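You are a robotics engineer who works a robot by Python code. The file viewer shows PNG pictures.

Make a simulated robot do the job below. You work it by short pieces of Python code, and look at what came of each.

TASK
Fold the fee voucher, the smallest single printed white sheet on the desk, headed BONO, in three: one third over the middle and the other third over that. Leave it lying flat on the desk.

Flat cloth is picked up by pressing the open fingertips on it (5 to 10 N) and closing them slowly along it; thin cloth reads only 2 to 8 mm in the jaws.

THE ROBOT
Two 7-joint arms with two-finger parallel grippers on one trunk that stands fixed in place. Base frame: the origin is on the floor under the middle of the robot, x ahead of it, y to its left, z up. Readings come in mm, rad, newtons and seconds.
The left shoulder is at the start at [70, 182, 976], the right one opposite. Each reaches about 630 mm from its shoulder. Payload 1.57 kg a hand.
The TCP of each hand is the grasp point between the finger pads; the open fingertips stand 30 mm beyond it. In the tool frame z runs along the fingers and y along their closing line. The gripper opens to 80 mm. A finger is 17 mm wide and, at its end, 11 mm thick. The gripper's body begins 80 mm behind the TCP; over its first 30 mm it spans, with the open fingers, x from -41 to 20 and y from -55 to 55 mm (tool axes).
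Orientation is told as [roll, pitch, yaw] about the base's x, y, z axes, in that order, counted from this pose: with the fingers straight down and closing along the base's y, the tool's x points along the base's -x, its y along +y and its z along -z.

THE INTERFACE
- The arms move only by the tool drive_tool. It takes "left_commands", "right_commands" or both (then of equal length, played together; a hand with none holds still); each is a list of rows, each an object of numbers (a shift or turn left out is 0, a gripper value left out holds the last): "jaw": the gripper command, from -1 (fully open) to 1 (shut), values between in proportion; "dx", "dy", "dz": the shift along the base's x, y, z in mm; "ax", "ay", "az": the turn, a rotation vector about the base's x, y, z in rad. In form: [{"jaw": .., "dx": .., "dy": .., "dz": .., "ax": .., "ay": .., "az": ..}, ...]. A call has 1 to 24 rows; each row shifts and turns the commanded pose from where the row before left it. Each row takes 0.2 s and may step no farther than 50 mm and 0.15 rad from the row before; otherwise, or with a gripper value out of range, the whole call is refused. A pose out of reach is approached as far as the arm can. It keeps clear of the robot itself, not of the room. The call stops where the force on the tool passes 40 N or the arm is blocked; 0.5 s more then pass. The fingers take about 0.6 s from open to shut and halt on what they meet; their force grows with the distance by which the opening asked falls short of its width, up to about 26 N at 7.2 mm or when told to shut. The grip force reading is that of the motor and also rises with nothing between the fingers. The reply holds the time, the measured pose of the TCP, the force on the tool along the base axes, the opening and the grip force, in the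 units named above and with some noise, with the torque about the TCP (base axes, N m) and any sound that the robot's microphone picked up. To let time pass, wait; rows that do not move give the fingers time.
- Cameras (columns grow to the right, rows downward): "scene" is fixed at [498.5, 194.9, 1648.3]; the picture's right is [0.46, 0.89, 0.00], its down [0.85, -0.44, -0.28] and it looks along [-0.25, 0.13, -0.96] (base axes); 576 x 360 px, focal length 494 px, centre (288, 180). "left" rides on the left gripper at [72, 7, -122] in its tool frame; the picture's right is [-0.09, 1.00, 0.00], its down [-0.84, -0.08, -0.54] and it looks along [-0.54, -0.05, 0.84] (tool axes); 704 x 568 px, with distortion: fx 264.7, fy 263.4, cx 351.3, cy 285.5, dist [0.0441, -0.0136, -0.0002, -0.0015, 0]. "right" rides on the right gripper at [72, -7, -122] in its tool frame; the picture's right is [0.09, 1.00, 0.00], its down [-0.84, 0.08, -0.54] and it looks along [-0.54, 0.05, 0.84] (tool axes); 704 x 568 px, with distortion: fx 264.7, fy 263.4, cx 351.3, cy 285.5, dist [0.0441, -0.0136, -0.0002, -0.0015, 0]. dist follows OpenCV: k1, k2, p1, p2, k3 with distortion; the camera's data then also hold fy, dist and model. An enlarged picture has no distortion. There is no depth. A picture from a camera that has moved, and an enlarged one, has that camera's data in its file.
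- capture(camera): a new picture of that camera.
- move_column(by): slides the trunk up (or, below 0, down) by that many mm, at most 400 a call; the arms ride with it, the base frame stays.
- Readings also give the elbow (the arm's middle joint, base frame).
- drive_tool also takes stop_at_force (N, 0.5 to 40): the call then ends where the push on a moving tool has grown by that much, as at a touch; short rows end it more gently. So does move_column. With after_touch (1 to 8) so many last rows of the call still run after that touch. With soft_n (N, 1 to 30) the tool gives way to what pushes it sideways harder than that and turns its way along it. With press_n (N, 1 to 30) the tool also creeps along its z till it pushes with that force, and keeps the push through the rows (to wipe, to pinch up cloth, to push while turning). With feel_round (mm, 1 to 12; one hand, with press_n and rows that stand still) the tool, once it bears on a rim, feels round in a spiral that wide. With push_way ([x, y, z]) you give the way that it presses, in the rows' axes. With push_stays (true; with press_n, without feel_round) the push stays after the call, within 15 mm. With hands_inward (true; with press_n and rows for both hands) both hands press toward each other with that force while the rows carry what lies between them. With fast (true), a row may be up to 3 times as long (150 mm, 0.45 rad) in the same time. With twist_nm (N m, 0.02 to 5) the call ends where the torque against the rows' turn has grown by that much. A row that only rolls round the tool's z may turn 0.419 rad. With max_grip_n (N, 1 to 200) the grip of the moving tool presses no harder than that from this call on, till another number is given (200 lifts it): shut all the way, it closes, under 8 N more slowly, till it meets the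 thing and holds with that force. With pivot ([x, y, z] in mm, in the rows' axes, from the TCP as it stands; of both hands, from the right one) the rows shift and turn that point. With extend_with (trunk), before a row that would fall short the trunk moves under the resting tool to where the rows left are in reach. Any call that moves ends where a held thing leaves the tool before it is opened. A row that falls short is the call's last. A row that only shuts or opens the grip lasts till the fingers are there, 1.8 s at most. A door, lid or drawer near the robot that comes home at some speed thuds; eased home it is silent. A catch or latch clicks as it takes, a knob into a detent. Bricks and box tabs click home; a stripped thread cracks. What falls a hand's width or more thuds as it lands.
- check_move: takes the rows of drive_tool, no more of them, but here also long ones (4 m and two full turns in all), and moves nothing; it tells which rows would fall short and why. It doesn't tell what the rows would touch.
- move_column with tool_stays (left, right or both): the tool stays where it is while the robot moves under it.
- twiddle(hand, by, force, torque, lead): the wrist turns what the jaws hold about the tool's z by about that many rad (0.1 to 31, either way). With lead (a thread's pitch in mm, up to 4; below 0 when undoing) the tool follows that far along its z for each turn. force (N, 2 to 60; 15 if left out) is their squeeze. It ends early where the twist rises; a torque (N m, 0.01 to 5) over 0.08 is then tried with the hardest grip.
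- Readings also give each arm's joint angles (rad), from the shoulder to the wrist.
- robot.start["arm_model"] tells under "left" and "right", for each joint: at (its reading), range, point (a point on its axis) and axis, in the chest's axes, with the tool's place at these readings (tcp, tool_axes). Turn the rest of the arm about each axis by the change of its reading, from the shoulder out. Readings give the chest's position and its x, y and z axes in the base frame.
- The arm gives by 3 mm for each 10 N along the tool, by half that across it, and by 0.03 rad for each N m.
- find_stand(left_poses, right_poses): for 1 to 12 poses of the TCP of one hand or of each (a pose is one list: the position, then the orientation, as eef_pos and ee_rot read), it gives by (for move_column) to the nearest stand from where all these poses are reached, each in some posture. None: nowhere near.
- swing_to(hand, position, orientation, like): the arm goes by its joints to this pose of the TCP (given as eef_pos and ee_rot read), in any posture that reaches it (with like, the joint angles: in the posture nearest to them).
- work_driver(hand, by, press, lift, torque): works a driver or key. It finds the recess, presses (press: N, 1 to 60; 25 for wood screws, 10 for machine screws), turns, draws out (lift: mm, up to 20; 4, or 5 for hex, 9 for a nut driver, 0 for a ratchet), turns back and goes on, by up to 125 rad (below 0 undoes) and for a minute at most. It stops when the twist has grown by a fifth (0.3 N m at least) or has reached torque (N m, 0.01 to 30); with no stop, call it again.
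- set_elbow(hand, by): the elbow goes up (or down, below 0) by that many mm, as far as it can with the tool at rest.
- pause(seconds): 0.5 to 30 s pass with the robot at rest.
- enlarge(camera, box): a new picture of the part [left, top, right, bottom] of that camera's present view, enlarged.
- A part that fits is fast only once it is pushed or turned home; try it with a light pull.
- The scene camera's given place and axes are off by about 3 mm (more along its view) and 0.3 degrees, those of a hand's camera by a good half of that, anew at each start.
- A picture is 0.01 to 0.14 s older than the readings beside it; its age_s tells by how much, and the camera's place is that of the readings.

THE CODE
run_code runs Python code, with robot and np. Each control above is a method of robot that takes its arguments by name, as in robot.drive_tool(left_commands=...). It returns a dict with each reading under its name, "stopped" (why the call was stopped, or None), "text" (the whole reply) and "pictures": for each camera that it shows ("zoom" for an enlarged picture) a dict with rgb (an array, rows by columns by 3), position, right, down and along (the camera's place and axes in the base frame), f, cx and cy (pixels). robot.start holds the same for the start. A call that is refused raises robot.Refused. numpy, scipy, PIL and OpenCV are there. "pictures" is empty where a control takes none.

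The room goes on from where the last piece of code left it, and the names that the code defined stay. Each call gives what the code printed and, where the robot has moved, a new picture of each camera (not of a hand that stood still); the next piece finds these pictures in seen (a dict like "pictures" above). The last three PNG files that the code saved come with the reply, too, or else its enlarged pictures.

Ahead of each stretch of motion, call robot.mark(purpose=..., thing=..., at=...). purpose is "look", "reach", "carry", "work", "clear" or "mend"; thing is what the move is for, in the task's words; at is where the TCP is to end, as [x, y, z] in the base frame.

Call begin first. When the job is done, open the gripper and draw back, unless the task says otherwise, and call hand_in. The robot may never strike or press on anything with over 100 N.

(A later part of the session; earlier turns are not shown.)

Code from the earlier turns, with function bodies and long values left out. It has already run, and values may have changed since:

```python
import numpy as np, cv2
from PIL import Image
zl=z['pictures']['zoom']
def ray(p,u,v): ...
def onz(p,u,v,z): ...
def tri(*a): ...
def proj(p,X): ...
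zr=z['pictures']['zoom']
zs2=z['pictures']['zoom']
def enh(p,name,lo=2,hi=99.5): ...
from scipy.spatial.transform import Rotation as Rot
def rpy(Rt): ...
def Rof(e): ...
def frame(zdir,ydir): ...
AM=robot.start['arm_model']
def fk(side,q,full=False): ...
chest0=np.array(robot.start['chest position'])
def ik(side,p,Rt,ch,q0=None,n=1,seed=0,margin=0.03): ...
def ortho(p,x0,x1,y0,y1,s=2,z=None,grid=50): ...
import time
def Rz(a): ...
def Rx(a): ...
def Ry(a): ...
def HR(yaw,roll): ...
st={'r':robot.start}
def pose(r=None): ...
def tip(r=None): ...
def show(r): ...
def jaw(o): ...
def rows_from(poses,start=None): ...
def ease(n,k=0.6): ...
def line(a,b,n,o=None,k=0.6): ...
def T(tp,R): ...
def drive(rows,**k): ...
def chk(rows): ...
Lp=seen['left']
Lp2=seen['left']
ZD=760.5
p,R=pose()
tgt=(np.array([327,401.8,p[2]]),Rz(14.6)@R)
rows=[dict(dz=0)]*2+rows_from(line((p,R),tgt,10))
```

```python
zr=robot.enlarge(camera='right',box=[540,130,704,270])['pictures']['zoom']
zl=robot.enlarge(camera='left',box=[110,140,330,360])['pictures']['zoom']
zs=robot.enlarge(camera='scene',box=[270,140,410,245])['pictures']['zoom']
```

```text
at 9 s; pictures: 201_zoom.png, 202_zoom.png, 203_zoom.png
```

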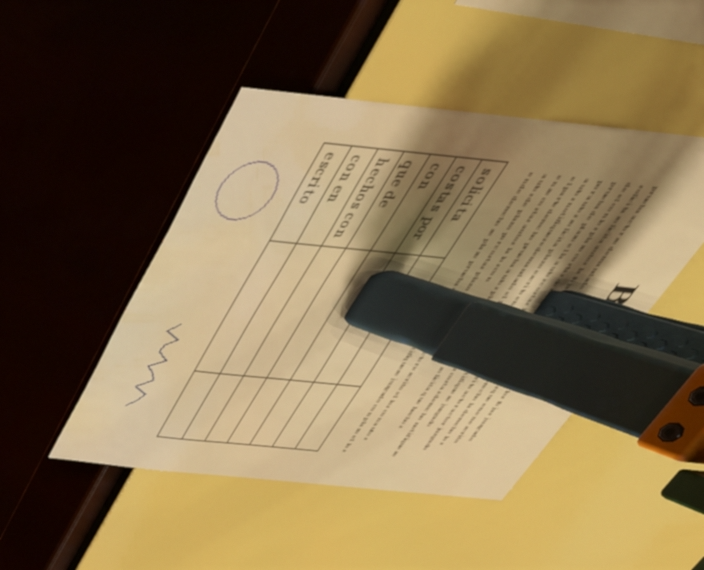

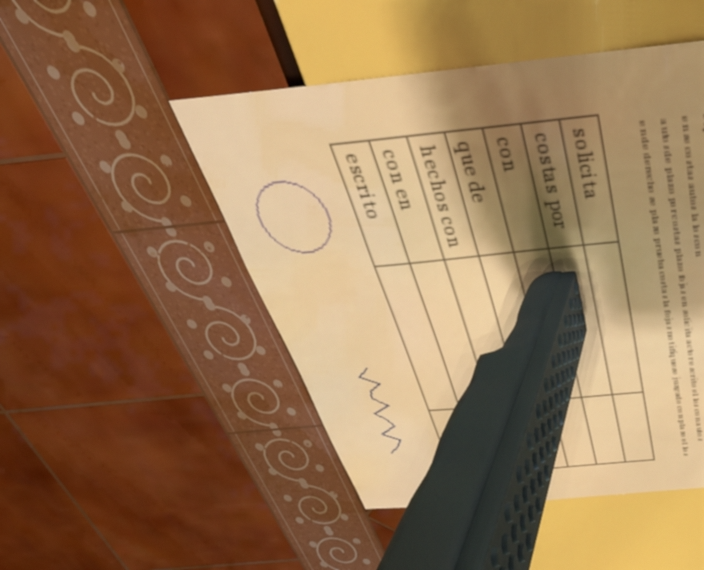

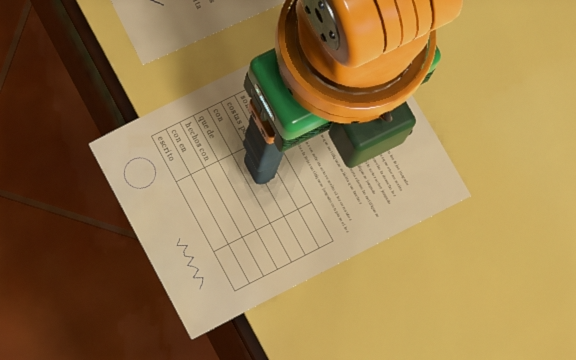

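```python
pts={'BL':((88.5,145),(169,100),(242,87)),'BR':((193,339),(366,509),(48,457)),'t1':((151,136),(330,144.5),(325,143)),'t3':((333,241),(654,459),(318,451)),'t4':(None,(598,114.5),(508,162)),'eL':((138,118),(304,85),(346,98)),'eR':((243,314),None,(133,468)),'TR':((471,196),None,(502,499))}
for n,(a,b,c) in pts.items():
    L=[]
    if a: L.append((zs,*a))
    if b: L.append((zl,*b))
    if c: L.append((zr,*c))
    print(n,tri((zl,*b),(zr,*c))[0] if b and c else None,[onz(*l,ZD)[:2] for l in L])
print(onz(seen['left'],464,144.5,ZD))
```

```text
BL [272.16 297.17 758.95] [array([264.96, 301.57]), array([273.73, 298.29]), array([270.36, 295.69])]
BR [392.47 297.88 757.56] [array([385.02, 302.39]), array([390.15, 299.95]), array([391.16, 295.33])]
t1 [284.   329.15 761.93] [array([275.96, 334.25]), array([285.63, 328.42]), array([282.78, 330.13])]
t3 [378.64 388.38 761.93] [array([372.49, 393.97]), array([378.92, 388.03]), array([379.8 , 390.57])]
t4 [283.33 387.33 763.37] [array([284.81, 387.  ]), array([282.63, 390.12])]
eL [271.79 328.   761.52] [array([263.6 , 332.66]), array([273.48, 327.49]), array([270.27, 328.7 ])]
eR None [array([385.31, 332.2 ]), array([392.38, 328.02])]
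TR None [array([384.76, 472.49]), array([391.41, 469.51])]
[272.69 463.18 760.5 ]
at 9 s; pictures: none, as the robot has not moved
```

```python
p,R=pose()
tgt=(np.array([327,374.5,p[2]]),HR(0,0))
rows=rows_from(line((p,R),tgt,5))
robot.mark(purpose='work',thing='fee voucher',at=[327,374.5,790])
r=drive(rows,press_n=4)
zr=robot.enlarge(camera='right',box=[520,130,704,280])['pictures']['zoom']
zl=robot.enlarge(camera='left',box=[110,140,330,360])['pictures']['zoom']
zs=robot.enlarge(camera='scene',box=[255,145,395,250])['pictures']['zoom']
```

```text
t 9.9 stop None tcp [326.6, 374.2, 791.4] tip [326.72 374.23 761.4 ] rot [ 0.06 -0.23  0.06] F [0.7, 0.9, 4.2] M [0.01, 0.01, 0.01] open 49.7 gf 0.0 
  q [-0.415, 2.004, 0.152, 1.641, 1.958, -1.264, 0.136] elb [128.4, 378.8, 1055.1] chest [2.0, 1.5, 976.2]
   ["left joints allow a turn about the tool's z of: [3.142, -3.316]"]
at 10 s; pictures: scene, left, 205_zoom.png, 206_zoom.png, 207_zoom.png
```

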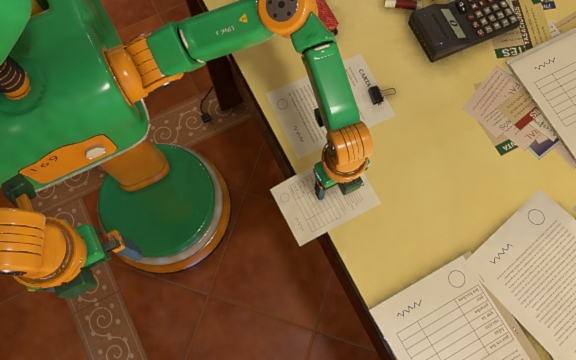

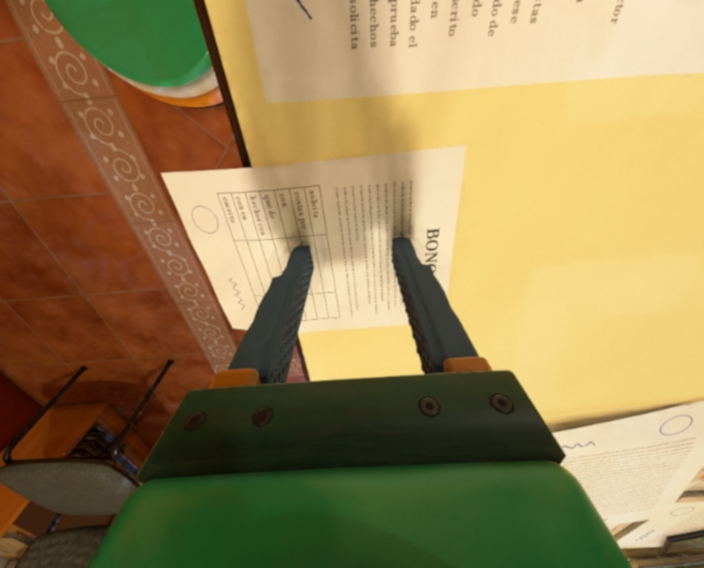

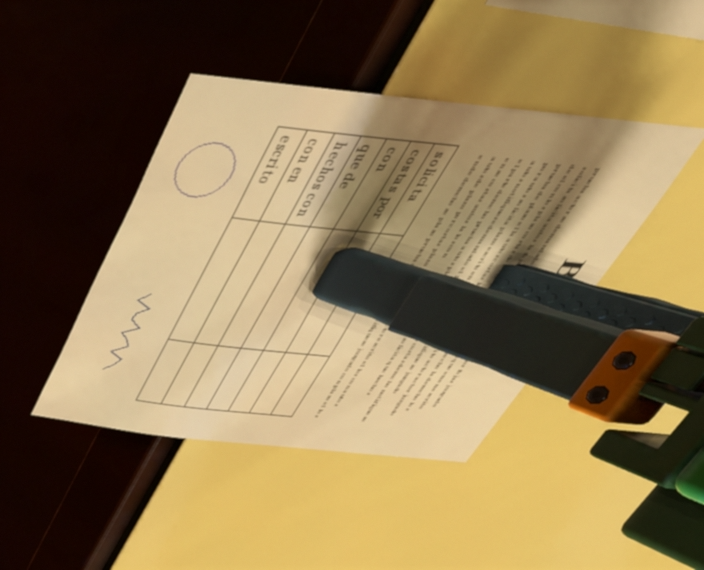

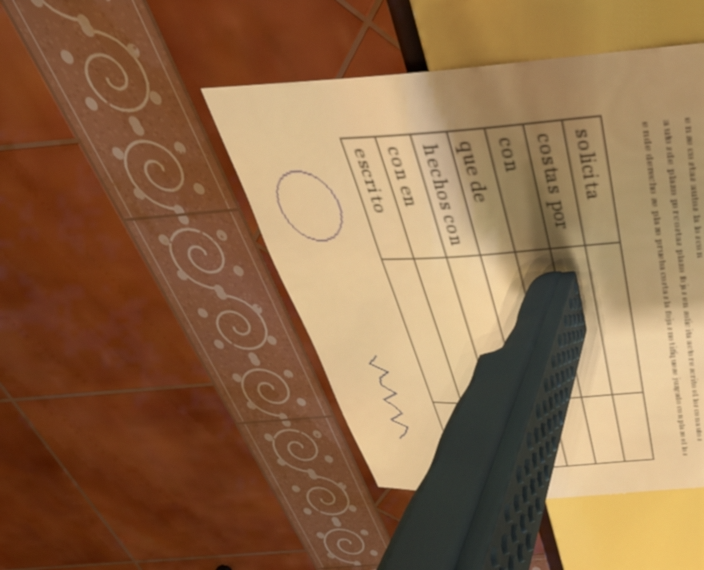

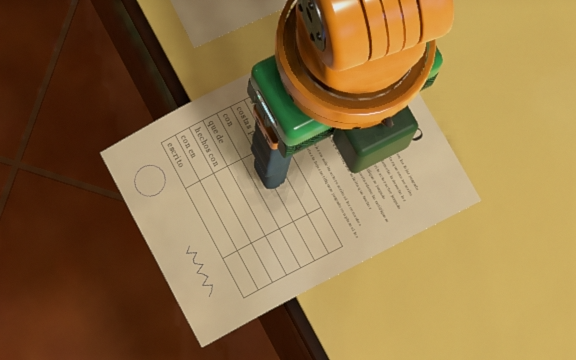

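```python
pts={'BL':((100,153),(201,88),(191,73)),'BR':((201,347),(379,487),(30,414)),'t1':((162,141),(341,138),(278,126)),'t3':((343,245),(653,459),(292,417)),'t4':(None,(600,115.5),(459,146)),'eL':((190,102),(428,70),(383,94)),'eR':((297,296),(549,497),(184,439)),'TR':((481,201),None,(466,461))}
for n,(a,b,c) in pts.items():
    L=[]
    if a: L.append((zs,*a))
    if b: L.append((zl,*b))
    if c: L.append((zr,*c))
    print(n,tri((zl,*b),(zr,*c))[0] if b and c else None,[onz(*l,ZD)[:2] for l in L])
def smooth(keys,ns,o=None):
    # keys: list of (tip, yaw, roll, opening); spline through them, ns rows per leg
    from scipy.interpolate import PchipInterpolator as PC
    t=np.r_[0,np.cumsum(ns)];Y=np.array([np.r_[k[0],k[1],k[2],k[3]] for k in keys],float)
    f=PC(np.r_[-1,t,t[-1]+1],np.vstack([Y[0],Y,Y[-1]]))
    out=[]
    for i in range(1,t[-1]+1):
        v=f(i);P=T(v[:3],HR(v[3],v[4]));out.append((P[0],P[1],v[5]))
    return out
keys=[(tip(),0,0,50),((328,368,785),0,3,50),((332,285,790),0,40,70),((332,268,762),0,68,70),((332,290,757),0,84,70),((332,318,758),0,88,70)]
P=smooth(keys,[2,6,5,3,3]);rows=rows_from(P);chk(rows)
for roll in (70,80,88):
    Pp=T((332,321,761),HR(0,roll))
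    for dz in (0,-100,-200):
        o=ik('left',Pp[0],Pp[1],chest0+[0,0,dz],st['r']['left_joint angles'],n=6)
        print(roll,dz,[(round(e,1),q.round(2).tolist()) for e,q in o[:2]])
```

```text
BL [272.56 272.04 749.16] [array([267.73, 275.88]), array([272.57, 279.66]), array([270.75, 263.68])]
BR [392.99 272.22 749.13] [array([386.36, 275.9 ]), array([383.51, 279.84]), array([388.76, 263.89])]
t1 [284.47 303.32 757.35] [array([277.05, 308.91]), array([285.03, 304.94]), array([283.07, 300.46])]
t3 [379.25 361.99 762.54] [array([372.48, 368.64]), array([380.23, 361.57]), array([380.48, 364.54])]
t4 [284.01 361.52 763.16] [array([285.51, 361.25]), array([283.27, 363.89])]
eL [272.02 327.98 761.77] [array([264.31, 332.67]), array([273.47, 327.58]), array([270.78, 328.91])]
eR [393.23 328.7  759.54] [array([385.52, 333.66]), array([392., 329.]), array([393.16, 328.08])]
TR None [array([385.18, 446.41]), array([391.69, 443.38])]
left hand would fall short: row 9, 10, 11, 12, 13, 14, 15, 16 (row 9: joint 1, 2 at its end (1 is at the shoulder); short by 4.0 mm and 0.035 rad; another posture of the arm reaches the last pose; with extend_with the robot looks for a place from which the rows are in reach)
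70 0 [(np.float64(0.0), [1.78, 0.19, -2.54, 1.74, -1.64, 1.84, -1.69]), (np.float64(0.0), [0.23, -0.32, -0.1, 1.74, -1.58, -1.76, -0.38])]
70 -100 [(np.float64(0.0), [2.2, 0.21, -2.54, 1.92, -1.46, 1.87, -1.86]), (np.float64(0.0), [0.47, -0.37, -0.12, 1.92, -1.72, -1.81, -0.82])]
70 -200 [(np.float64(0.0), [0.87, -0.37, -0.11, 1.88, -1.83, -1.88, -1.18]), (np.float64(0.0), [0.88, -0.28, -0.18, 1.88, 1.37, 1.98, 1.94])]
80 0 [(np.float64(0.0), [0.21, -0.24, -0.19, 1.57, -1.64, -1.8, -0.22]), (np.float64(0.0), [0.25, -0.08, -0.36, 1.57, 1.67, 1.98, 2.93])]
80 -100 [(np.float64(0.0), [0.36, -0.32, -0.19, 1.85, -1.79, -1.77, -0.67]), (np.float64(0.0), [0.41, -0.13, -0.34, 1.85, 1.48, 1.98, 2.44])]
80 -200 [(np.float64(0.0), [0.75, -0.16, -0.32, 1.9, 1.38, 1.98, 2.02]), (np.float64(0.0), [0.7, -0.37, -0.17, 1.9, -1.89, -1.75, -1.06])]
88 0 [(np.float64(0.0), [0.21, -0.19, -0.24, 1.42, -1.68, -1.84, -0.09]), (np.float64(8.6), [0.22, -0.09, -0.36, 1.48, 1.57, 1.94, 2.97])]
88 -100 [(np.float64(0.0), [0.36, -0.06, -0.41, 1.78, 1.45, 1.98, 2.54]), (np.float64(0.0), [0.3, -0.24, -0.25, 1.78, -1.83, -1.77, -0.56])]
88 -200 [(np.float64(0.0), [0.67, -0.06, -0.42, 1.9, 1.38, 1.98, 2.09]), (np.float64(0.0), [0.67, -0.06, -0.42, 1.9, 1.38, 1.98, 2.09])]
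at 10 s; pictures: scene
```

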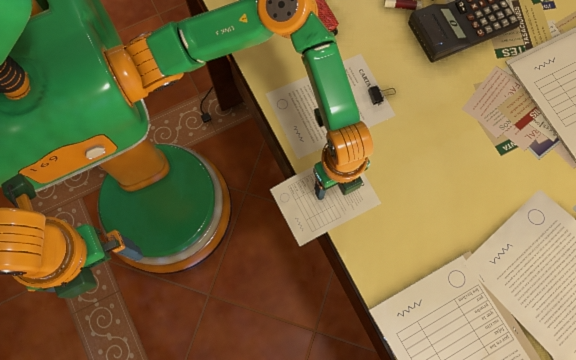

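```python
RG=np.array(AM['left']['range'])
m=AM['left'];AX=[np.array(a)/np.linalg.norm(a) for a in m['axis']];PT=[np.array(a) for a in m['point']];AT=np.array(m['at']);TC=np.array(m['tcp']);TA=np.array(m['tool_axes']).T
def rod(a,t):
    K=np.array([[0,-a[2],a[1]],[a[2],0,-a[0]],[-a[1],a[0],0]]);return np.eye(3)+np.sin(t)*K+(1-np.cos(t))*K@K
def fkj(q):
    R=np.eye(3);t=np.zeros(3);P=[];A=[]
    for i in range(7):
        P.append(R@PT[i]+t);A.append(R@AX[i]);Ri=rod(AX[i],q[i]-AT[i]);t=t+R@(PT[i]-Ri@PT[i]);R=R@Ri
    p=R@TC+t;P=np.array(P);A=np.array(A)
    return p,R@TA,np.vstack([np.cross(A,p-P).T,200*A.T]),P
def newton(q,p,Rt,it=40):
    q=np.array(q,float)
    for k in range(it):
        a,R,J,_=fkj(q);e=np.r_[p-a,200*Rot.from_matrix(Rt@R.T).as_rotvec()]
        if np.linalg.norm(e)<0.05: break
        d=J.T@np.linalg.solve(J@J.T+25*np.eye(6),e);q+=d*min(1,0.4/np.abs(d).max())
    return q,np.linalg.norm(e)
def wrap(q):
    c=RG.mean(1);return (q-c+np.pi)%(2*np.pi)-np.pi+c
def selfmotion(q,p,Rt,n=170,h=0.08):
    out=[];prev=None
    for k in range(n):
        J=fkj(q)[2];nv=np.linalg.svd(J)[2][-1]
        if prev is not None and nv@prev<0: nv=-nv
        prev=nv;q,e=newton(q+h*nv,p,Rt,4)
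        if e<1: out.append(wrap(q))
    return np.array(out)
def margin(Q): return np.minimum(Q-RG[:,0],RG[:,1]-Q).min(-1)
q=np.array(st['r']['left_joint angles'])
t0=time.time()
for dz in (0,-80):
  for roll in (90,75,60,45,30,0,-30,-45):
    Pp=T((332,321,765),HR(0,roll));p=Pp[0]-chest0-[0,0,dz]
    qq,e=newton(q,p,Pp[1],100)
    if e>1: print(dz,roll,'none',e);continue
    Q=selfmotion(qq,p,Pp[1]);mg=margin(Q);ok=Q[mg>0]
    print(dz,roll,len(ok),'best margin',mg.max().round(2),Q[mg.argmax()],'q2 range',(ok[:,1].min().round(2),ok[:,1].max().round(2)) if len(ok) else None)
print(time.time()-t0)
```

```text
0 90 0 best margin -0.51 [ 3.46  3.08  2.56  1.39 -1.38 -2.13 -0.07] q2 range None
0 75 0 best margin -0.35 [-1.49  2.91  0.71  1.67  1.4  -2.03  1.44] q2 range None
0 60 0 best margin -0.16 [-1.3   2.73  0.77  1.87  1.42 -1.88  1.38] q2 range None
0 45 3 best margin 0.04 [-1.11  2.52  0.77  1.99  1.46 -1.7   1.23] q2 range (np.float64(2.49), np.float64(2.55))
0 30 15 best margin 0.24 [-0.89  2.33  0.67  2.02  1.55 -1.51  1.01] q2 range (np.float64(2.19), np.float64(2.55))
0 0 36 best margin 0.57 [-0.59  2.    0.44  1.79  1.88 -1.32  0.39] q2 range (np.float64(1.82), np.float64(2.55))
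0 -30 33 best margin 0.37 [-0.78  1.92  0.41  1.24  2.47 -1.42 -0.3 ] q2 range (np.float64(1.8), np.float64(2.56))
0 -45 0 best margin -0.01 [-1.16  2.24 -0.11  0.76 -2.85 -1.68 -0.88] q2 range None
-80 90 0 best margin -0.34 [-1.45  2.91  0.76  1.71  1.38 -2.34  1.41] q2 range None
-80 75 0 best margin -0.21 [-1.27  2.77  0.87  1.87  1.44 -2.22  1.35] q2 range None
-80 60 0 best margin -0.06 [-1.07  2.63  0.9   1.96  1.52 -2.05  1.23] q2 range None
-80 45 7 best margin 0.1 [-0.87  2.47  0.87  1.99  1.61 -1.87  1.06] q2 range (np.float64(2.4), np.float64(2.55))
-80 30 22 best margin 0.27 [-0.7   2.3   0.8   1.95  1.71 -1.74  0.84] q2 range (np.float64(2.17), np.float64(2.55))
-80 0 44 best margin 0.46 [-0.39  2.1   0.47  1.67  2.06 -1.55  0.32] q2 range (np.float64(1.89), np.float64(2.56))
-80 -30 41 best margin 0.35 [-0.55  2.    0.39  1.16  2.5  -1.65 -0.21] q2 range (np.float64(1.83), np.float64(2.22))
-80 -45 31 best margin 0.14 [-0.97  2.    0.63  0.76  2.71 -1.86 -0.43] q2 range (np.float64(1.94), np.float64(2.52))
3.8504698276519775
at 10 s; pictures: none, as the robot has not moved
```

```python
def best(tp,yaw,roll,dz,q0=None):
    Pp=T(tp,HR(yaw,roll));p=Pp[0]-chest0-[0,0,dz]
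    qq,e=newton(q if q0 is None else q0,p,Pp[1],100)
    if e>1: return -9,None
    Q=selfmotion(qq,p,Pp[1],n=110,h=0.12)
    if len(Q)==0: return -9,None
    Q=Q[(Q[:,1]>1.6)&(Q[:,5]<0)]
    if len(Q)==0: return -9,None
    mg=margin(Q);return mg.max(),Q[mg.argmax()]
t0=time.time()
for dz in (0,-60,-120):
    print('dz',dz,'grip',[(roll,round(best((332,300,770),0,roll,dz)[0],2),round(best((332,337,740),0,roll,dz)[0],2)) for roll in (40,45,50,55)])
    for (x,y,yaw) in [(310,335,0),(330,345,15),(345,355,25),(360,365,35),(380,380,45)]:
        print('   ',x,y,yaw,[(roll,round(best((x,y,768),yaw,roll,dz)[0],2)) for roll in (-45,-50,-55,-60)])
print(time.time()-t0)
```

```text
dz 0 grip [(40, np.float64(0.07), np.float64(0.08)), (45, np.float64(-0.0), np.float64(0.03)), (50, np.float64(-0.08), np.float64(-0.06)), (55, np.float64(-0.15), np.float64(-0.13))]
    310 335 0 [(-45, np.float64(0.06)), (-50, np.float64(-0.2)), (-55, -9), (-60, -9)]
    330 345 15 [(-45, np.float64(0.2)), (-50, np.float64(0.07)), (-55, np.float64(-0.22)), (-60, -9)]
    345 355 25 [(-45, np.float64(0.27)), (-50, np.float64(0.2)), (-55, np.float64(0.02)), (-60, np.float64(-0.31))]
    360 365 35 [(-45, -9), (-50, np.float64(0.32)), (-55, np.float64(0.24)), (-60, np.float64(0.06))]
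    380 380 45 [(-45, -9), (-50, -9), (-55, -9), (-60, -9)]
dz -60 grip [(40, np.float64(0.11), np.float64(0.21)), (45, np.float64(0.06), np.float64(0.13)), (50, np.float64(-0.01), np.float64(0.07)), (55, np.float64(-0.06), np.float64(0.0))]
    310 335 0 [(-45, np.float64(0.17)), (-50, np.float64(0.05)), (-55, -9), (-60, -9)]
    330 345 15 [(-45, np.float64(0.31)), (-50, np.float64(0.25)), (-55, np.float64(0.16)), (-60, np.float64(-0.09))]
    345 355 25 [(-45, np.float64(0.41)), (-50, np.float64(0.32)), (-55, np.float64(0.3)), (-60, np.float64(0.23))]
    360 365 35 [(-45, -9), (-50, -9), (-55, -9), (-60, -9)]
    380 380 45 [(-45, -9), (-50, -9), (-55, -9), (-60, -9)]
dz -120 grip [(40, np.float64(0.06), np.float64(0.18)), (45, np.float64(0.03), np.float64(0.13)), (50, np.float64(-0.03), np.float64(0.07)), (55, np.float64(-0.09), np.float64(0.03))]
    310 335 0 [(-45, np.float64(0.01)), (-50, np.float64(-0.12)), (-55, -9), (-60, -9)]
    330 345 15 [(-45, np.float64(0.18)), (-50, np.float64(0.12)), (-55, np.float64(0.05)), (-60, np.float64(-0.05))]
    345 355 25 [(-45, np.float64(0.29)), (-50, np.float64(0.25)), (-55, np.float64(0.22)), (-60, np.float64(0.17))]
    360 365 35 [(-45, np.float64(0.41)), (-50, np.float64(0.39)), (-55, np.float64(0.37)), (-60, -9)]
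    380 380 45 [(-45, np.float64(0.51)), (-50, -9), (-55, -9), (-60, -9)]
13.258239507675171
at 10 s; pictures: none, as the robot has not moved
```

```python
keys=[(tip(),0,0,50),((327.5,371,785),0,2,50),((331,325,838),0,22,80),((332.5,296,855),0,37,80)]
P=smooth(keys,[2,3,3]);rows=rows_from(P);c=chk(rows)
if 'every row' in c['text']:
    robot.mark(purpose='reach',thing="fee voucher's foot",at=list(T((332.5,296,790),HR(0,37))[0]))
    drive(rows)
    show(robot.move_column(by=-65))
    zr=robot.enlarge(camera='right',box=[520,130,704,280])['pictures']['zoom']
```

```text
every row is in reach
t 12.0 stop None tcp [331.3, 279.2, 877.2] tip [331.4  297.36 853.32] rot [37.24 -0.29  0.06] F [-0.3, -0.7, -0.1] M [0.04, -0.01, 0.0] open 79.9 gf 0.0 
  q [-0.656, 2.56, 0.721, 1.969, 1.827, -1.676, 0.983] elb [202.8, 288.4, 1115.7] chest [2.1, 0.9, 976.5]
   ["left joints allow a turn about the tool's z of: [4.014, -1.92]"]
t 13.3 stop None tcp [331.8, 278.7, 813.1] tip [331.81 296.71 789.11] rot [36.9  -0.11  0.11] F [-0.3, -0.7, -0.4] M [0.02, 0.01, -0.01] open 79.9 gf 0.2 
  q [-0.656, 2.559, 0.724, 1.965, 1.829, -1.677, 0.979] elb [198.1, 291.4, 1051.7] chest [1.5, 1.1, 910.7]
at 13 s; pictures: scene, right, left, 214_zoom.png
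```

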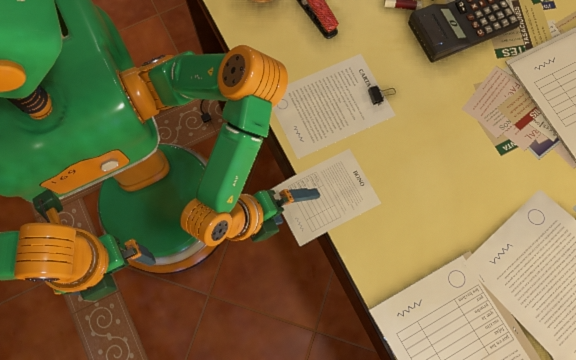

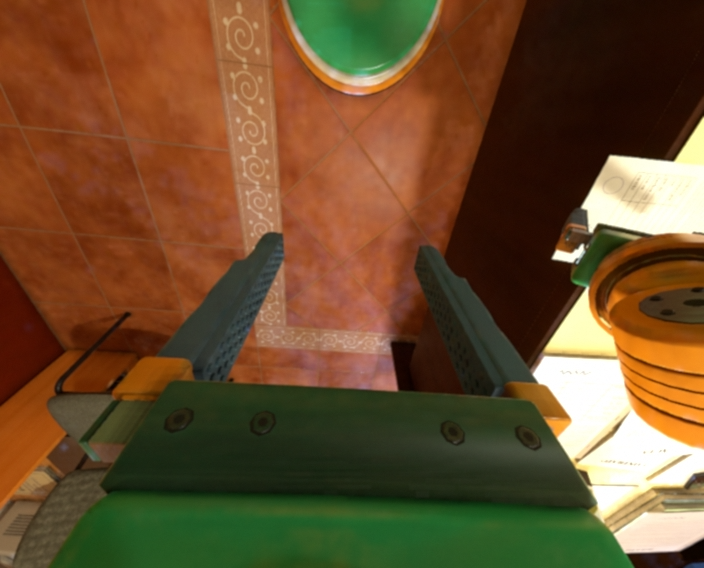

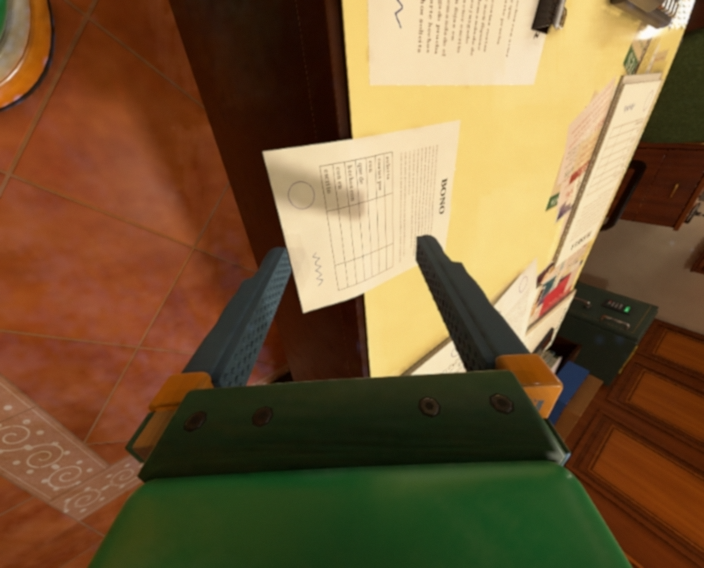

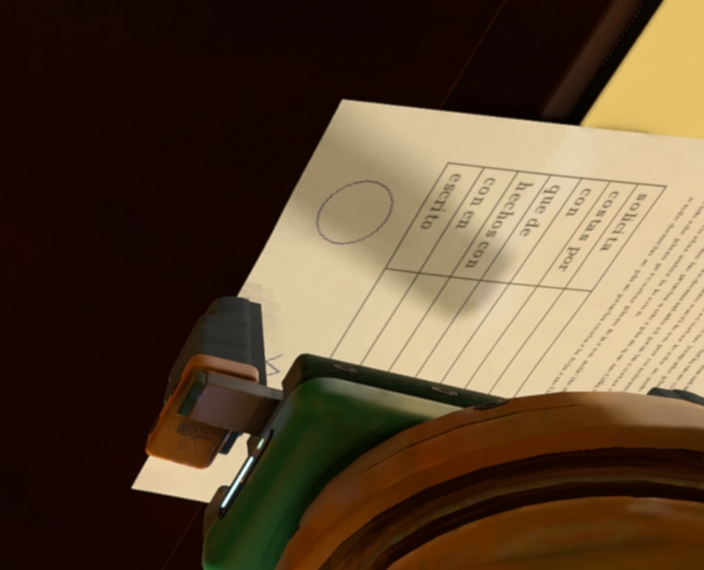

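```python
def Z(cam,box):
    p=robot.enlarge(camera=cam,box=box)['pictures']['zoom']
    if cam=='scene': p['position']=p['position']+np.array([7.3,-4.3,0])
    return p
zl=Z('left',[240,105,480,325]); zs=Z('scene',[255,145,395,250])
Lp=seen['left']
print(tri((Lp,262.5,150.5),(zr,343,99)),tri((Lp,303,312.5),(zr,131,489)))
def LT(lt,roll,o,yaw=0):
    # centre tip from the lower finger's tip
    return np.array(lt,float)+HR(yaw,roll)[:,1]*o/2
for roll in (37,45,50): print(LT((332.5,266,765),roll,80))
```

```text
(array([271.94, 270.24, 750.76]), [np.float64(1.2579309463928565), np.float64(1.2579309463928647)]) (array([391.74, 271.88, 749.13]), [np.float64(0.6070355900516474), np.float64(0.6070355900516036)])
[332.5  297.95 789.07]
[332.5  294.28 793.28]
[332.5  291.71 795.64]
at 13 s; pictures: 216_zoom.png, 217_zoom.png
```

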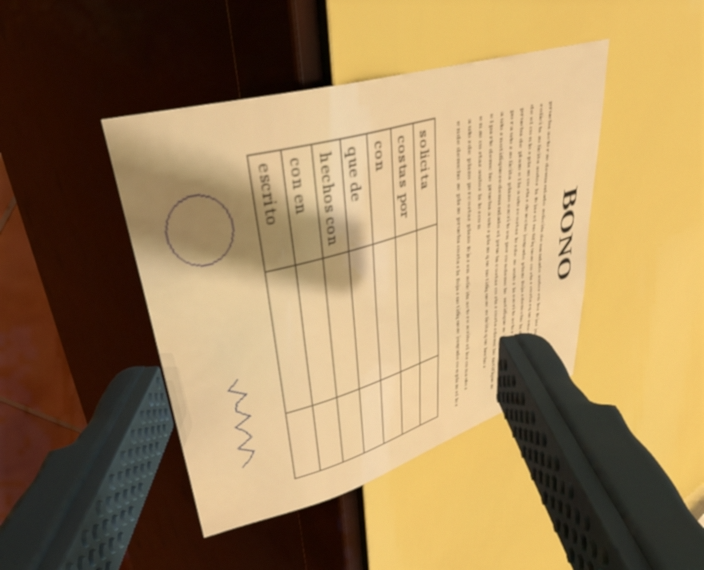

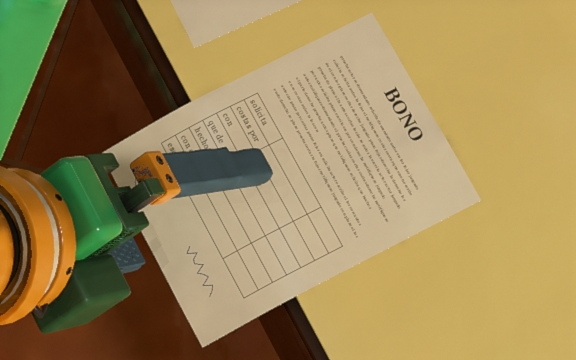

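```python
XC=332.5
keys=[(tip(),0,37,80),(LT((XC,265.5,745),40,80),0,40,80),(LT((XC,284,727),44,80),0,44,80),(LT((XC,308,713.5),46,80),0,46,80)]
P=smooth(keys,[3,3,3]);rows=rows_from(P);c=chk(rows)
if 'every row' in c['text']:
    robot.mark(purpose='reach',thing="fee voucher's foot",at=list(P[-1][0]))
    drive(rows)
    zl=Z('left',[200,105,480,425]); zs=Z('scene',[255,145,395,250])
```

```text
every row is in reach
t 15.5 stop None tcp [333.0, 314.8, 762.1] tip [332.92 336.36 741.24] rot [45.95  0.11  0.11] F [-0.1, -1.2, 0.2] M [-0.02, -0.04, 0.0] open 79.9 gf 0.1 
  q [-0.89, 2.513, 0.679, 2.018, 1.555, -1.696, 1.124] elb [226.8, 299.5, 1013.2] chest [2.1, 1.6, 911.7]
   ["left joints allow a turn about the tool's z of: [4.014, -1.92]"]
at 16 s; pictures: scene, left, 220_zoom.png, 221_zoom.png
```

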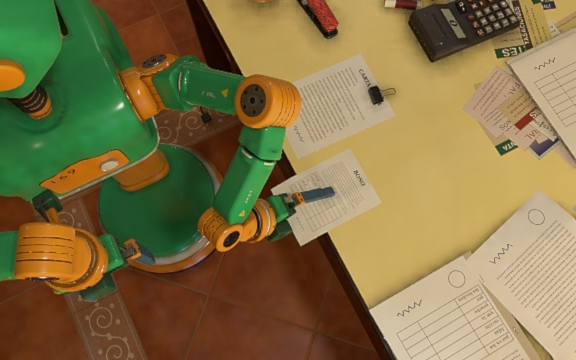

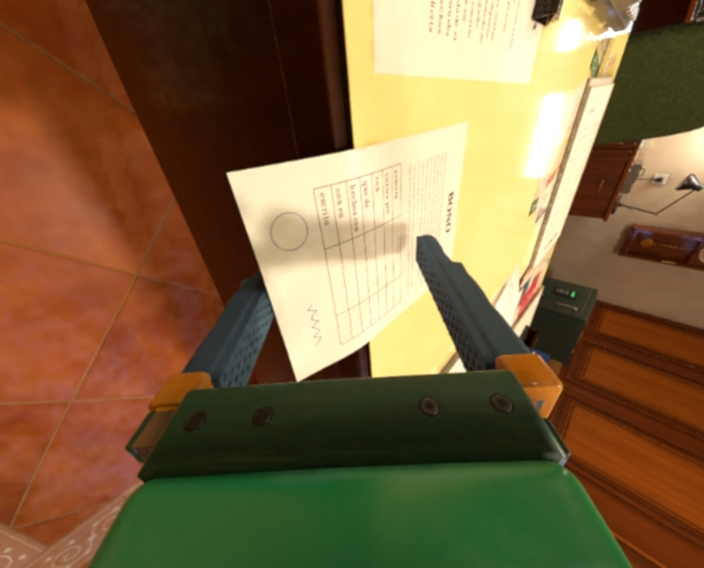

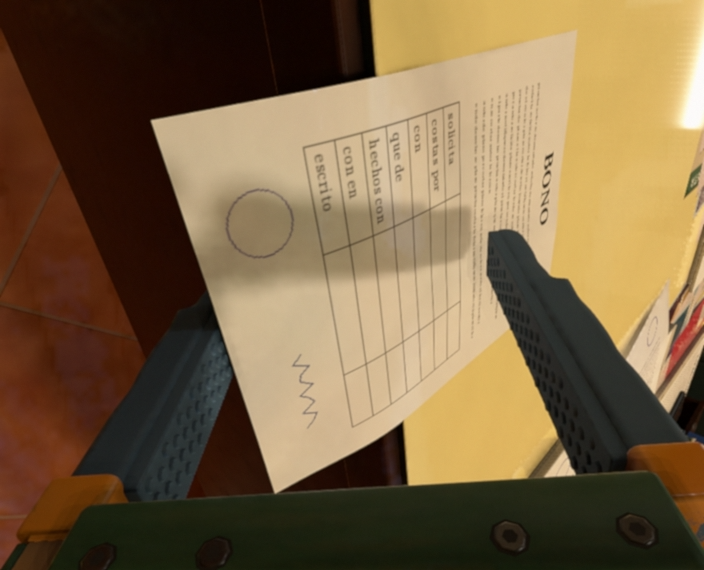

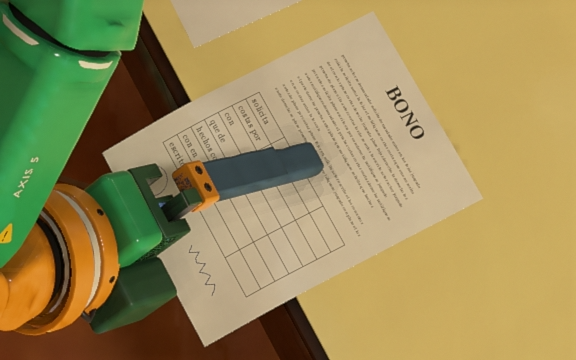

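```python
def totool(X,r=None):
    p,R=pose(r);return R.T@(np.array(X)-p)
def onplane(pic,u,v,P0,n):
    o,d=ray(pic,u,v);return o+d*((P0-o)@n)/(d@n)
def ontooly(pic,u,v,y):
    p,R=pose();return totool(onplane(pic,u,v,p+R[:,1]*y,R[:,1]))
def ontoolx(pic,u,v,x):
    p,R=pose();return totool(onplane(pic,u,v,p+R[:,0]*x,R[:,0]))
for uv in [(151,120),(275,493)]: print(ontooly(zl,*uv,-40))
print('BL',tri((zl,151,120),(zs,103,151)),'BR',tri((zl,275,493),(zs,204,347)))
print(totool(tri((zl,151,120),(zs,103,151))[0]),totool(tri((zl,275,493),(zs,204,347))[0]))
print('tips',ontoolx(zl,488,232,8.5),ontoolx(zl,517,232,8.5),ontoolx(zl,554,279,8.5),ontoolx(zl,569,279,8.5),ontoolx(zl,604,470,8.5))
print(onz(zs,483,198,ZD),onz(zs,374,11,ZD),onz(zl,577,30,ZD))
```

```text
[ 57.5  -40.   -17.86]
[-66.12 -40.   -14.86]
BL (array([273.74, 272.96, 752.24]), [np.float64(1.7079395981811358), np.float64(1.707939598181161)]) BR (array([392.84, 274.24, 748.54]), [np.float64(0.13435164091990498), np.float64(0.1343516409200029)])
[ 59.32 -36.18 -23.05] [-59.79 -37.94 -19.89]
tips [ 8.5  39.01 23.58] [ 8.5  47.84 21.6 ] [  8.5   49.28 -10.75] [  8.5   52.96 -11.38] [  8.5   37.47 -72.27]
[391.53 443.91 760.5 ] [271.29 443.82 760.5 ] [273.74 437.   760.5 ]
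at 16 s; pictures: none, as the robot has not moved
```

```python
keys=[(tip(),0,46,80),(LT((XC,307,726),45,70),0,45,70),(LT((XC,309.5,743),44,50),0,44,50),(LT((XC,317.5,763),43,18),0,43,18),((XC,321,768),0,43,0)]
P=smooth(keys,[3,3,4,3]);rows=rows_from(P)+[dict(jaw=1)];c=chk(rows)
if 'every row' in c['text']:
    robot.mark(purpose='reach',thing="fee voucher's foot",at=list(P[-1][0]))
    drive(rows)
    zl=Z('left',[230,105,510,425]); zs=Z('scene',[255,145,395,250])
```

```text
every row is in reach
t 19.0 stop None tcp [332.5, 298.9, 789.6] tip [332.52 319.44 767.73] rot [43.2   0.11 -0.17] F [0.6, -0.9, 0.4] M [0.0, -0.01, 0.01] open 1.4 gf 25.9 
  q [-0.799, 2.513, 0.74, 2.009, 1.658, -1.738, 1.061] elb [214.9, 298.8, 1029.1] chest [2.0, 1.6, 911.7]
   ["left joints allow a turn about the tool's z of: [4.014, -1.92]"]
at 19 s; pictures: scene, left, 225_zoom.png, 226_zoom.png
```

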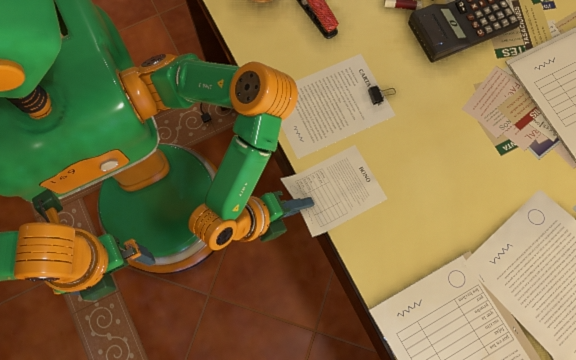

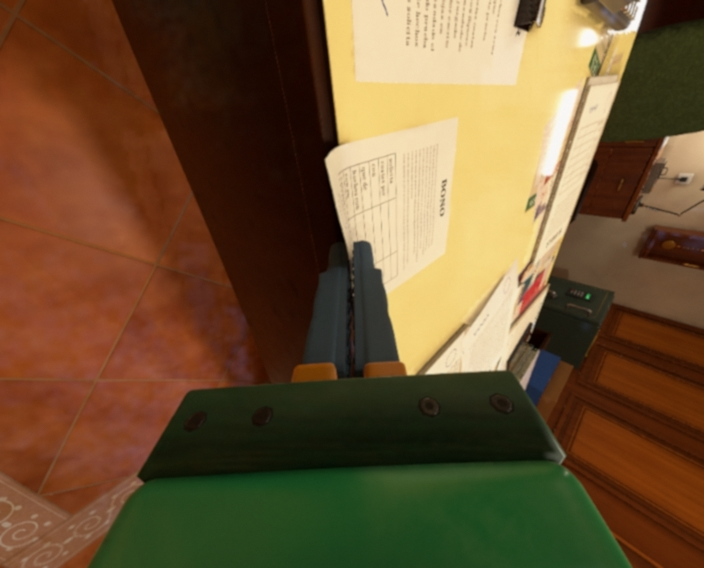

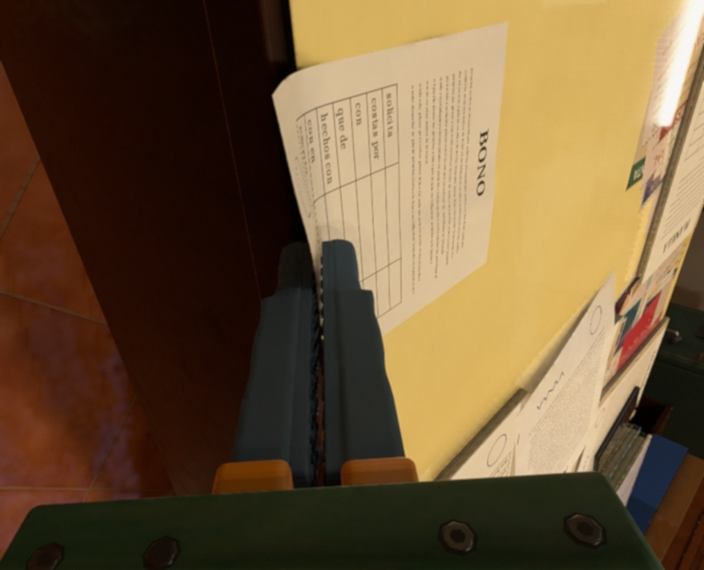

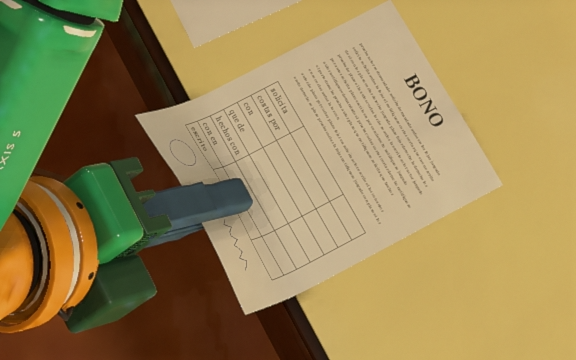

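```python
print('TR',onz(zs,502,184,ZD),'TL',onz(zs,391,0,ZD),onz(zl,507,22,ZD),onz(zl,486,263,ZD))
print('t4',onz(zs,278,82,ZD),onz(zl,398,84,ZD),'t3',onz(zs,365,234,ZD),onz(zl,400,303,ZD))
X=tri((zl,272,96),(zs,135,115));print('BL',X,totool(X[0]))
z2=Z('left',[310,200,420,310]); z3=Z('scene',[275,170,355,240]); z4=Z('right',[560,140,704,290])
```

```text
TR [389.48 456.95 760.5 ] TL [269.92 455.43 760.5 ] [272.32 449.1  760.5 ] [390.45 452.17 760.5 ]
t4 [283.45 376.68 760.5 ] [285.65 373.92 760.5 ] t3 [379.89 377.72 760.5 ] [379.77 374.21 760.5 ]
BL (array([274.18, 293.6 , 790.7 ]), [np.float64(1.6806830492246074), np.float64(1.6806830492244877)]) [58.31 -3.31 -4.47]
at 19 s; pictures: 228_zoom.png, 229_zoom.png, 230_zoom.png
```

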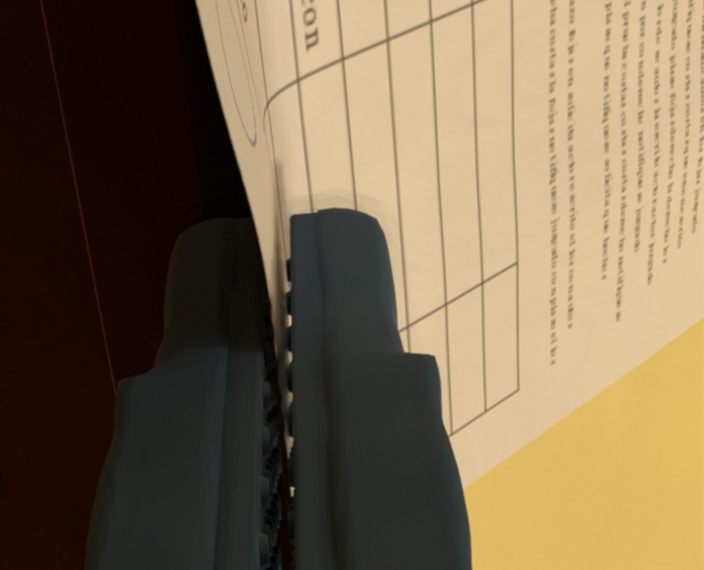

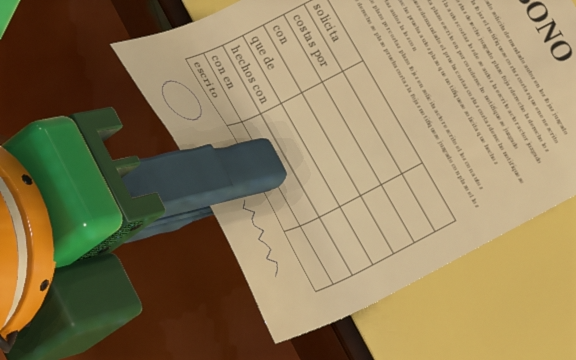

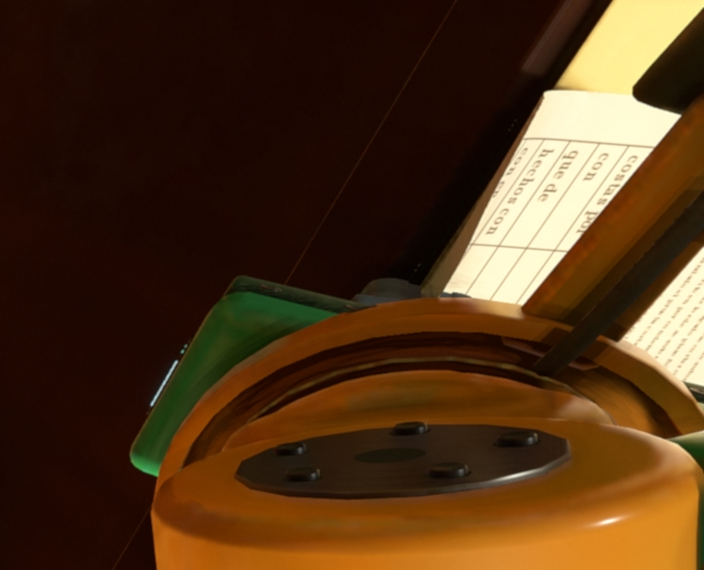

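```python
def UT(ut,roll,o,yaw=0):
    # centre tip from the upper (inner) finger's pad tip
    return np.array(ut,float)-HR(yaw,roll)[:,1]*o/2
keys=[(tip(),0,43,1.4),(UT((XC,326,772),42,16),0,42,16),(UT((XC,335,768.5),38,56),0,38,56)]
P=smooth(keys,[3,4]);rows=rows_from(P);c=chk(rows)
if 'every row' in c['text']:
    robot.mark(purpose='mend',thing="fee voucher's foot",at=list(P[-1][0]))
    drive(rows)
    zl=Z('left',[230,105,510,425]); zs=Z('scene',[255,135,395,250])
```

```text
every row is in reach
t 20.8 stop None tcp [333.2, 293.9, 776.6] tip [333.35 312.46 753.03] rot [38.22 -0.29 -0.11] F [-0.5, 0.2, 0.8] M [0.0, 0.0, 0.02] open 56.6 gf 0.0 
  q [-0.808, 2.466, 0.745, 2.021, 1.658, -1.677, 1.059] elb [211.3, 306.5, 1020.8] chest [2.1, 1.6, 911.7]
   ["left joints allow a turn about the tool's z of: [4.014, -1.92]"]
at 21 s; pictures: scene, left, 233_zoom.png, 234_zoom.png
```

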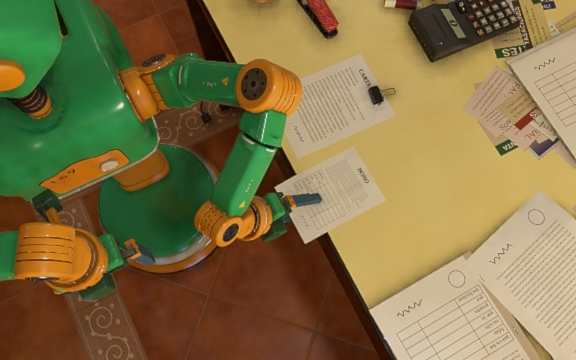

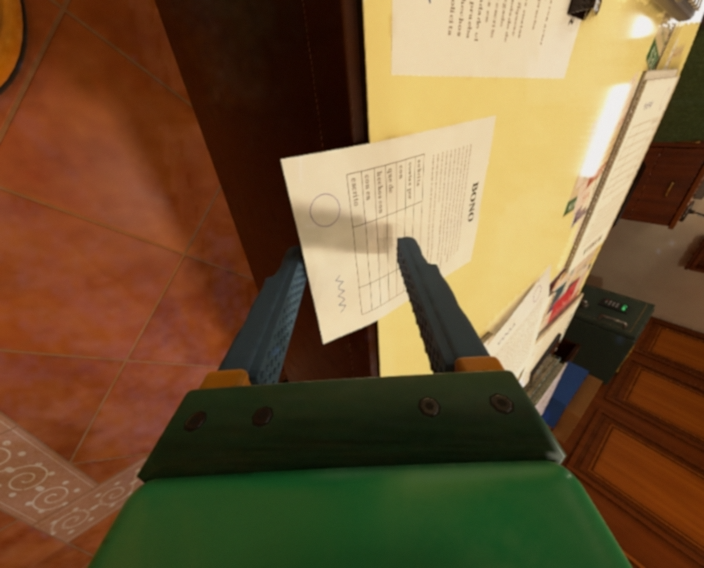

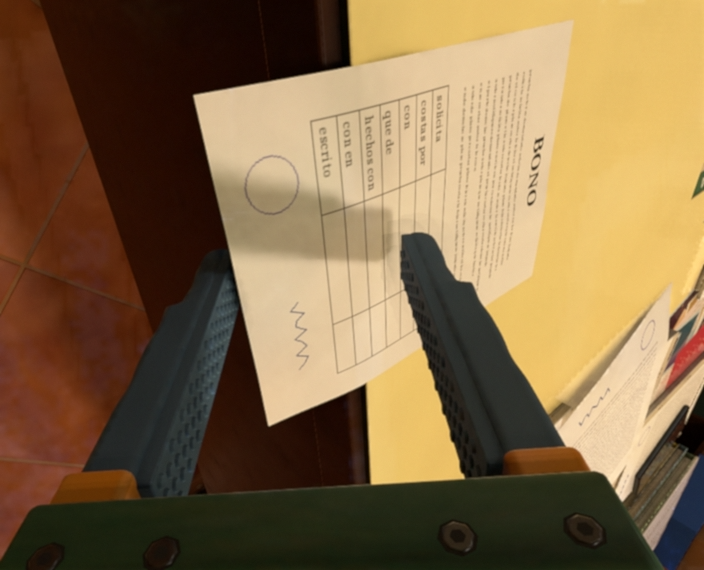

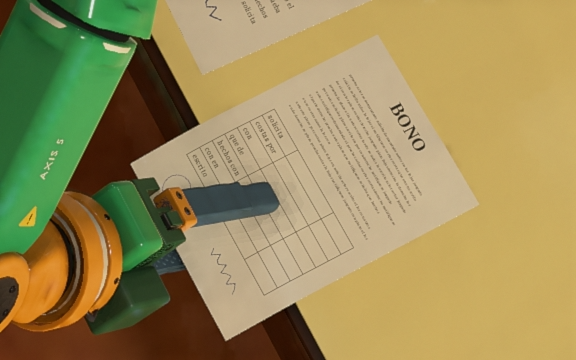

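```python
ZP=761.3
print('TR',onz(zs,479,204,ZD),'TL',onz(zs,377,35,ZD),onz(zl,573,21,ZP),onz(zl,532,276,ZP))
print('t4',onz(zs,274,109,ZD),onz(zl,449,86,ZP),'t3',onz(zs,353,247,ZD))
for uv in [(330,117),(347,113),(366,108),(383,104),(400,99),(417,95),(433,90),(449,86)]: print(onz(zl,*uv,ZP))
print(tri((zl,193,95),(zs,130,164)),tri((zl,268,426),(zs,226,341)))
print('edge',onz(zl,349,58,ZD),onz(zl,367,386,ZD),onz(zl,371,470,ZD),onz(zs,183,131,ZD),onz(zs,295,304,ZD))
p,R=pose();print('U',tip()+R[:,1]*st['r']['left_opening']/2)
```

```text
TR [390.74 453.17 760.5 ] TL [270.57 451.49 760.5 ] [273.07 442.46 761.3 ] [389.63 445.17 761.3 ]
t4 [283.65 373.21 760.5 ] [285.71 367.3  761.3 ] t3 [379.51 374.34 760.5 ]
[286.12 314.88 761.3 ]
[286.19 321.34 761.3 ]
[286.12 328.94 761.3 ]
[286.18 336.07 761.3 ]
[285.97 343.56 761.3 ]
[286.03 351.41 761.3 ]
[285.72 359.16 761.3 ]
[285.71 367.3  761.3 ]
(array([274.03, 280.18, 752.43]), [np.float64(1.815159773147864), np.float64(1.815159773147949)]) (array([393.78, 282.15, 751.32]), [np.float64(1.2474358571425308), np.float64(1.2474358571425193)])
edge [272.25 323.85 760.5 ] [394.52 324.98 760.5 ] [448.13 325.09 760.5 ] [270.98 318.18 760.5 ] [393.72 328.02 760.5 ]
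U [333.31 334.69 770.54]
at 21 s; pictures: none, as the robot has not moved
```

```python
p,R=pose();o=st['r']['left_opening']
U=tip()+R[:,1]*o/2
a=T(UT((XC,334.5,765),38,o,0.8),HR(0.8,38))
rows=rows_from(line((p,R),a,2))+[dict(dz=-1.5)]*7
robot.mark(purpose='reach',thing="fee voucher's first fold line",at=list(a[0]-[0,0,4]))
r=drive(rows,stop_at_force=3)
p,R=pose();print('U',tip()+R[:,1]*st['r']['left_opening']/2)
zl=Z('left',[330,170,470,310])
```

```text
t 22.6 stop stopped in row 6 (left hand): the force on the tool changed by as much as was asked; the commanded pose now lies on the row's line, as far along as the tool got tcp [332.4, 294.3, 767.4] tip [332.03 312.67 743.68] rot [37.76  0.17  0.92] F [-0.7, 0.4, 1.7] M [0.11, -0.01, 0.02] open 56.7 gf 0.5 
  q [-0.836, 2.47, 0.735, 2.009, 1.653, -1.66, 1.075] elb [213.4, 306.2, 1020.6] chest [1.9, 1.4, 911.7]
   ["left joints allow a turn about the tool's z of: [4.014, -1.92]", "stopped in row 6 (left hand): the force on the tool changed by as much as was asked; the commanded pose now lies on the row's line, as far along as the tool got"]
U [331.73 335.08 761.04]
at 23 s; pictures: scene, left, 237_zoom.png
```

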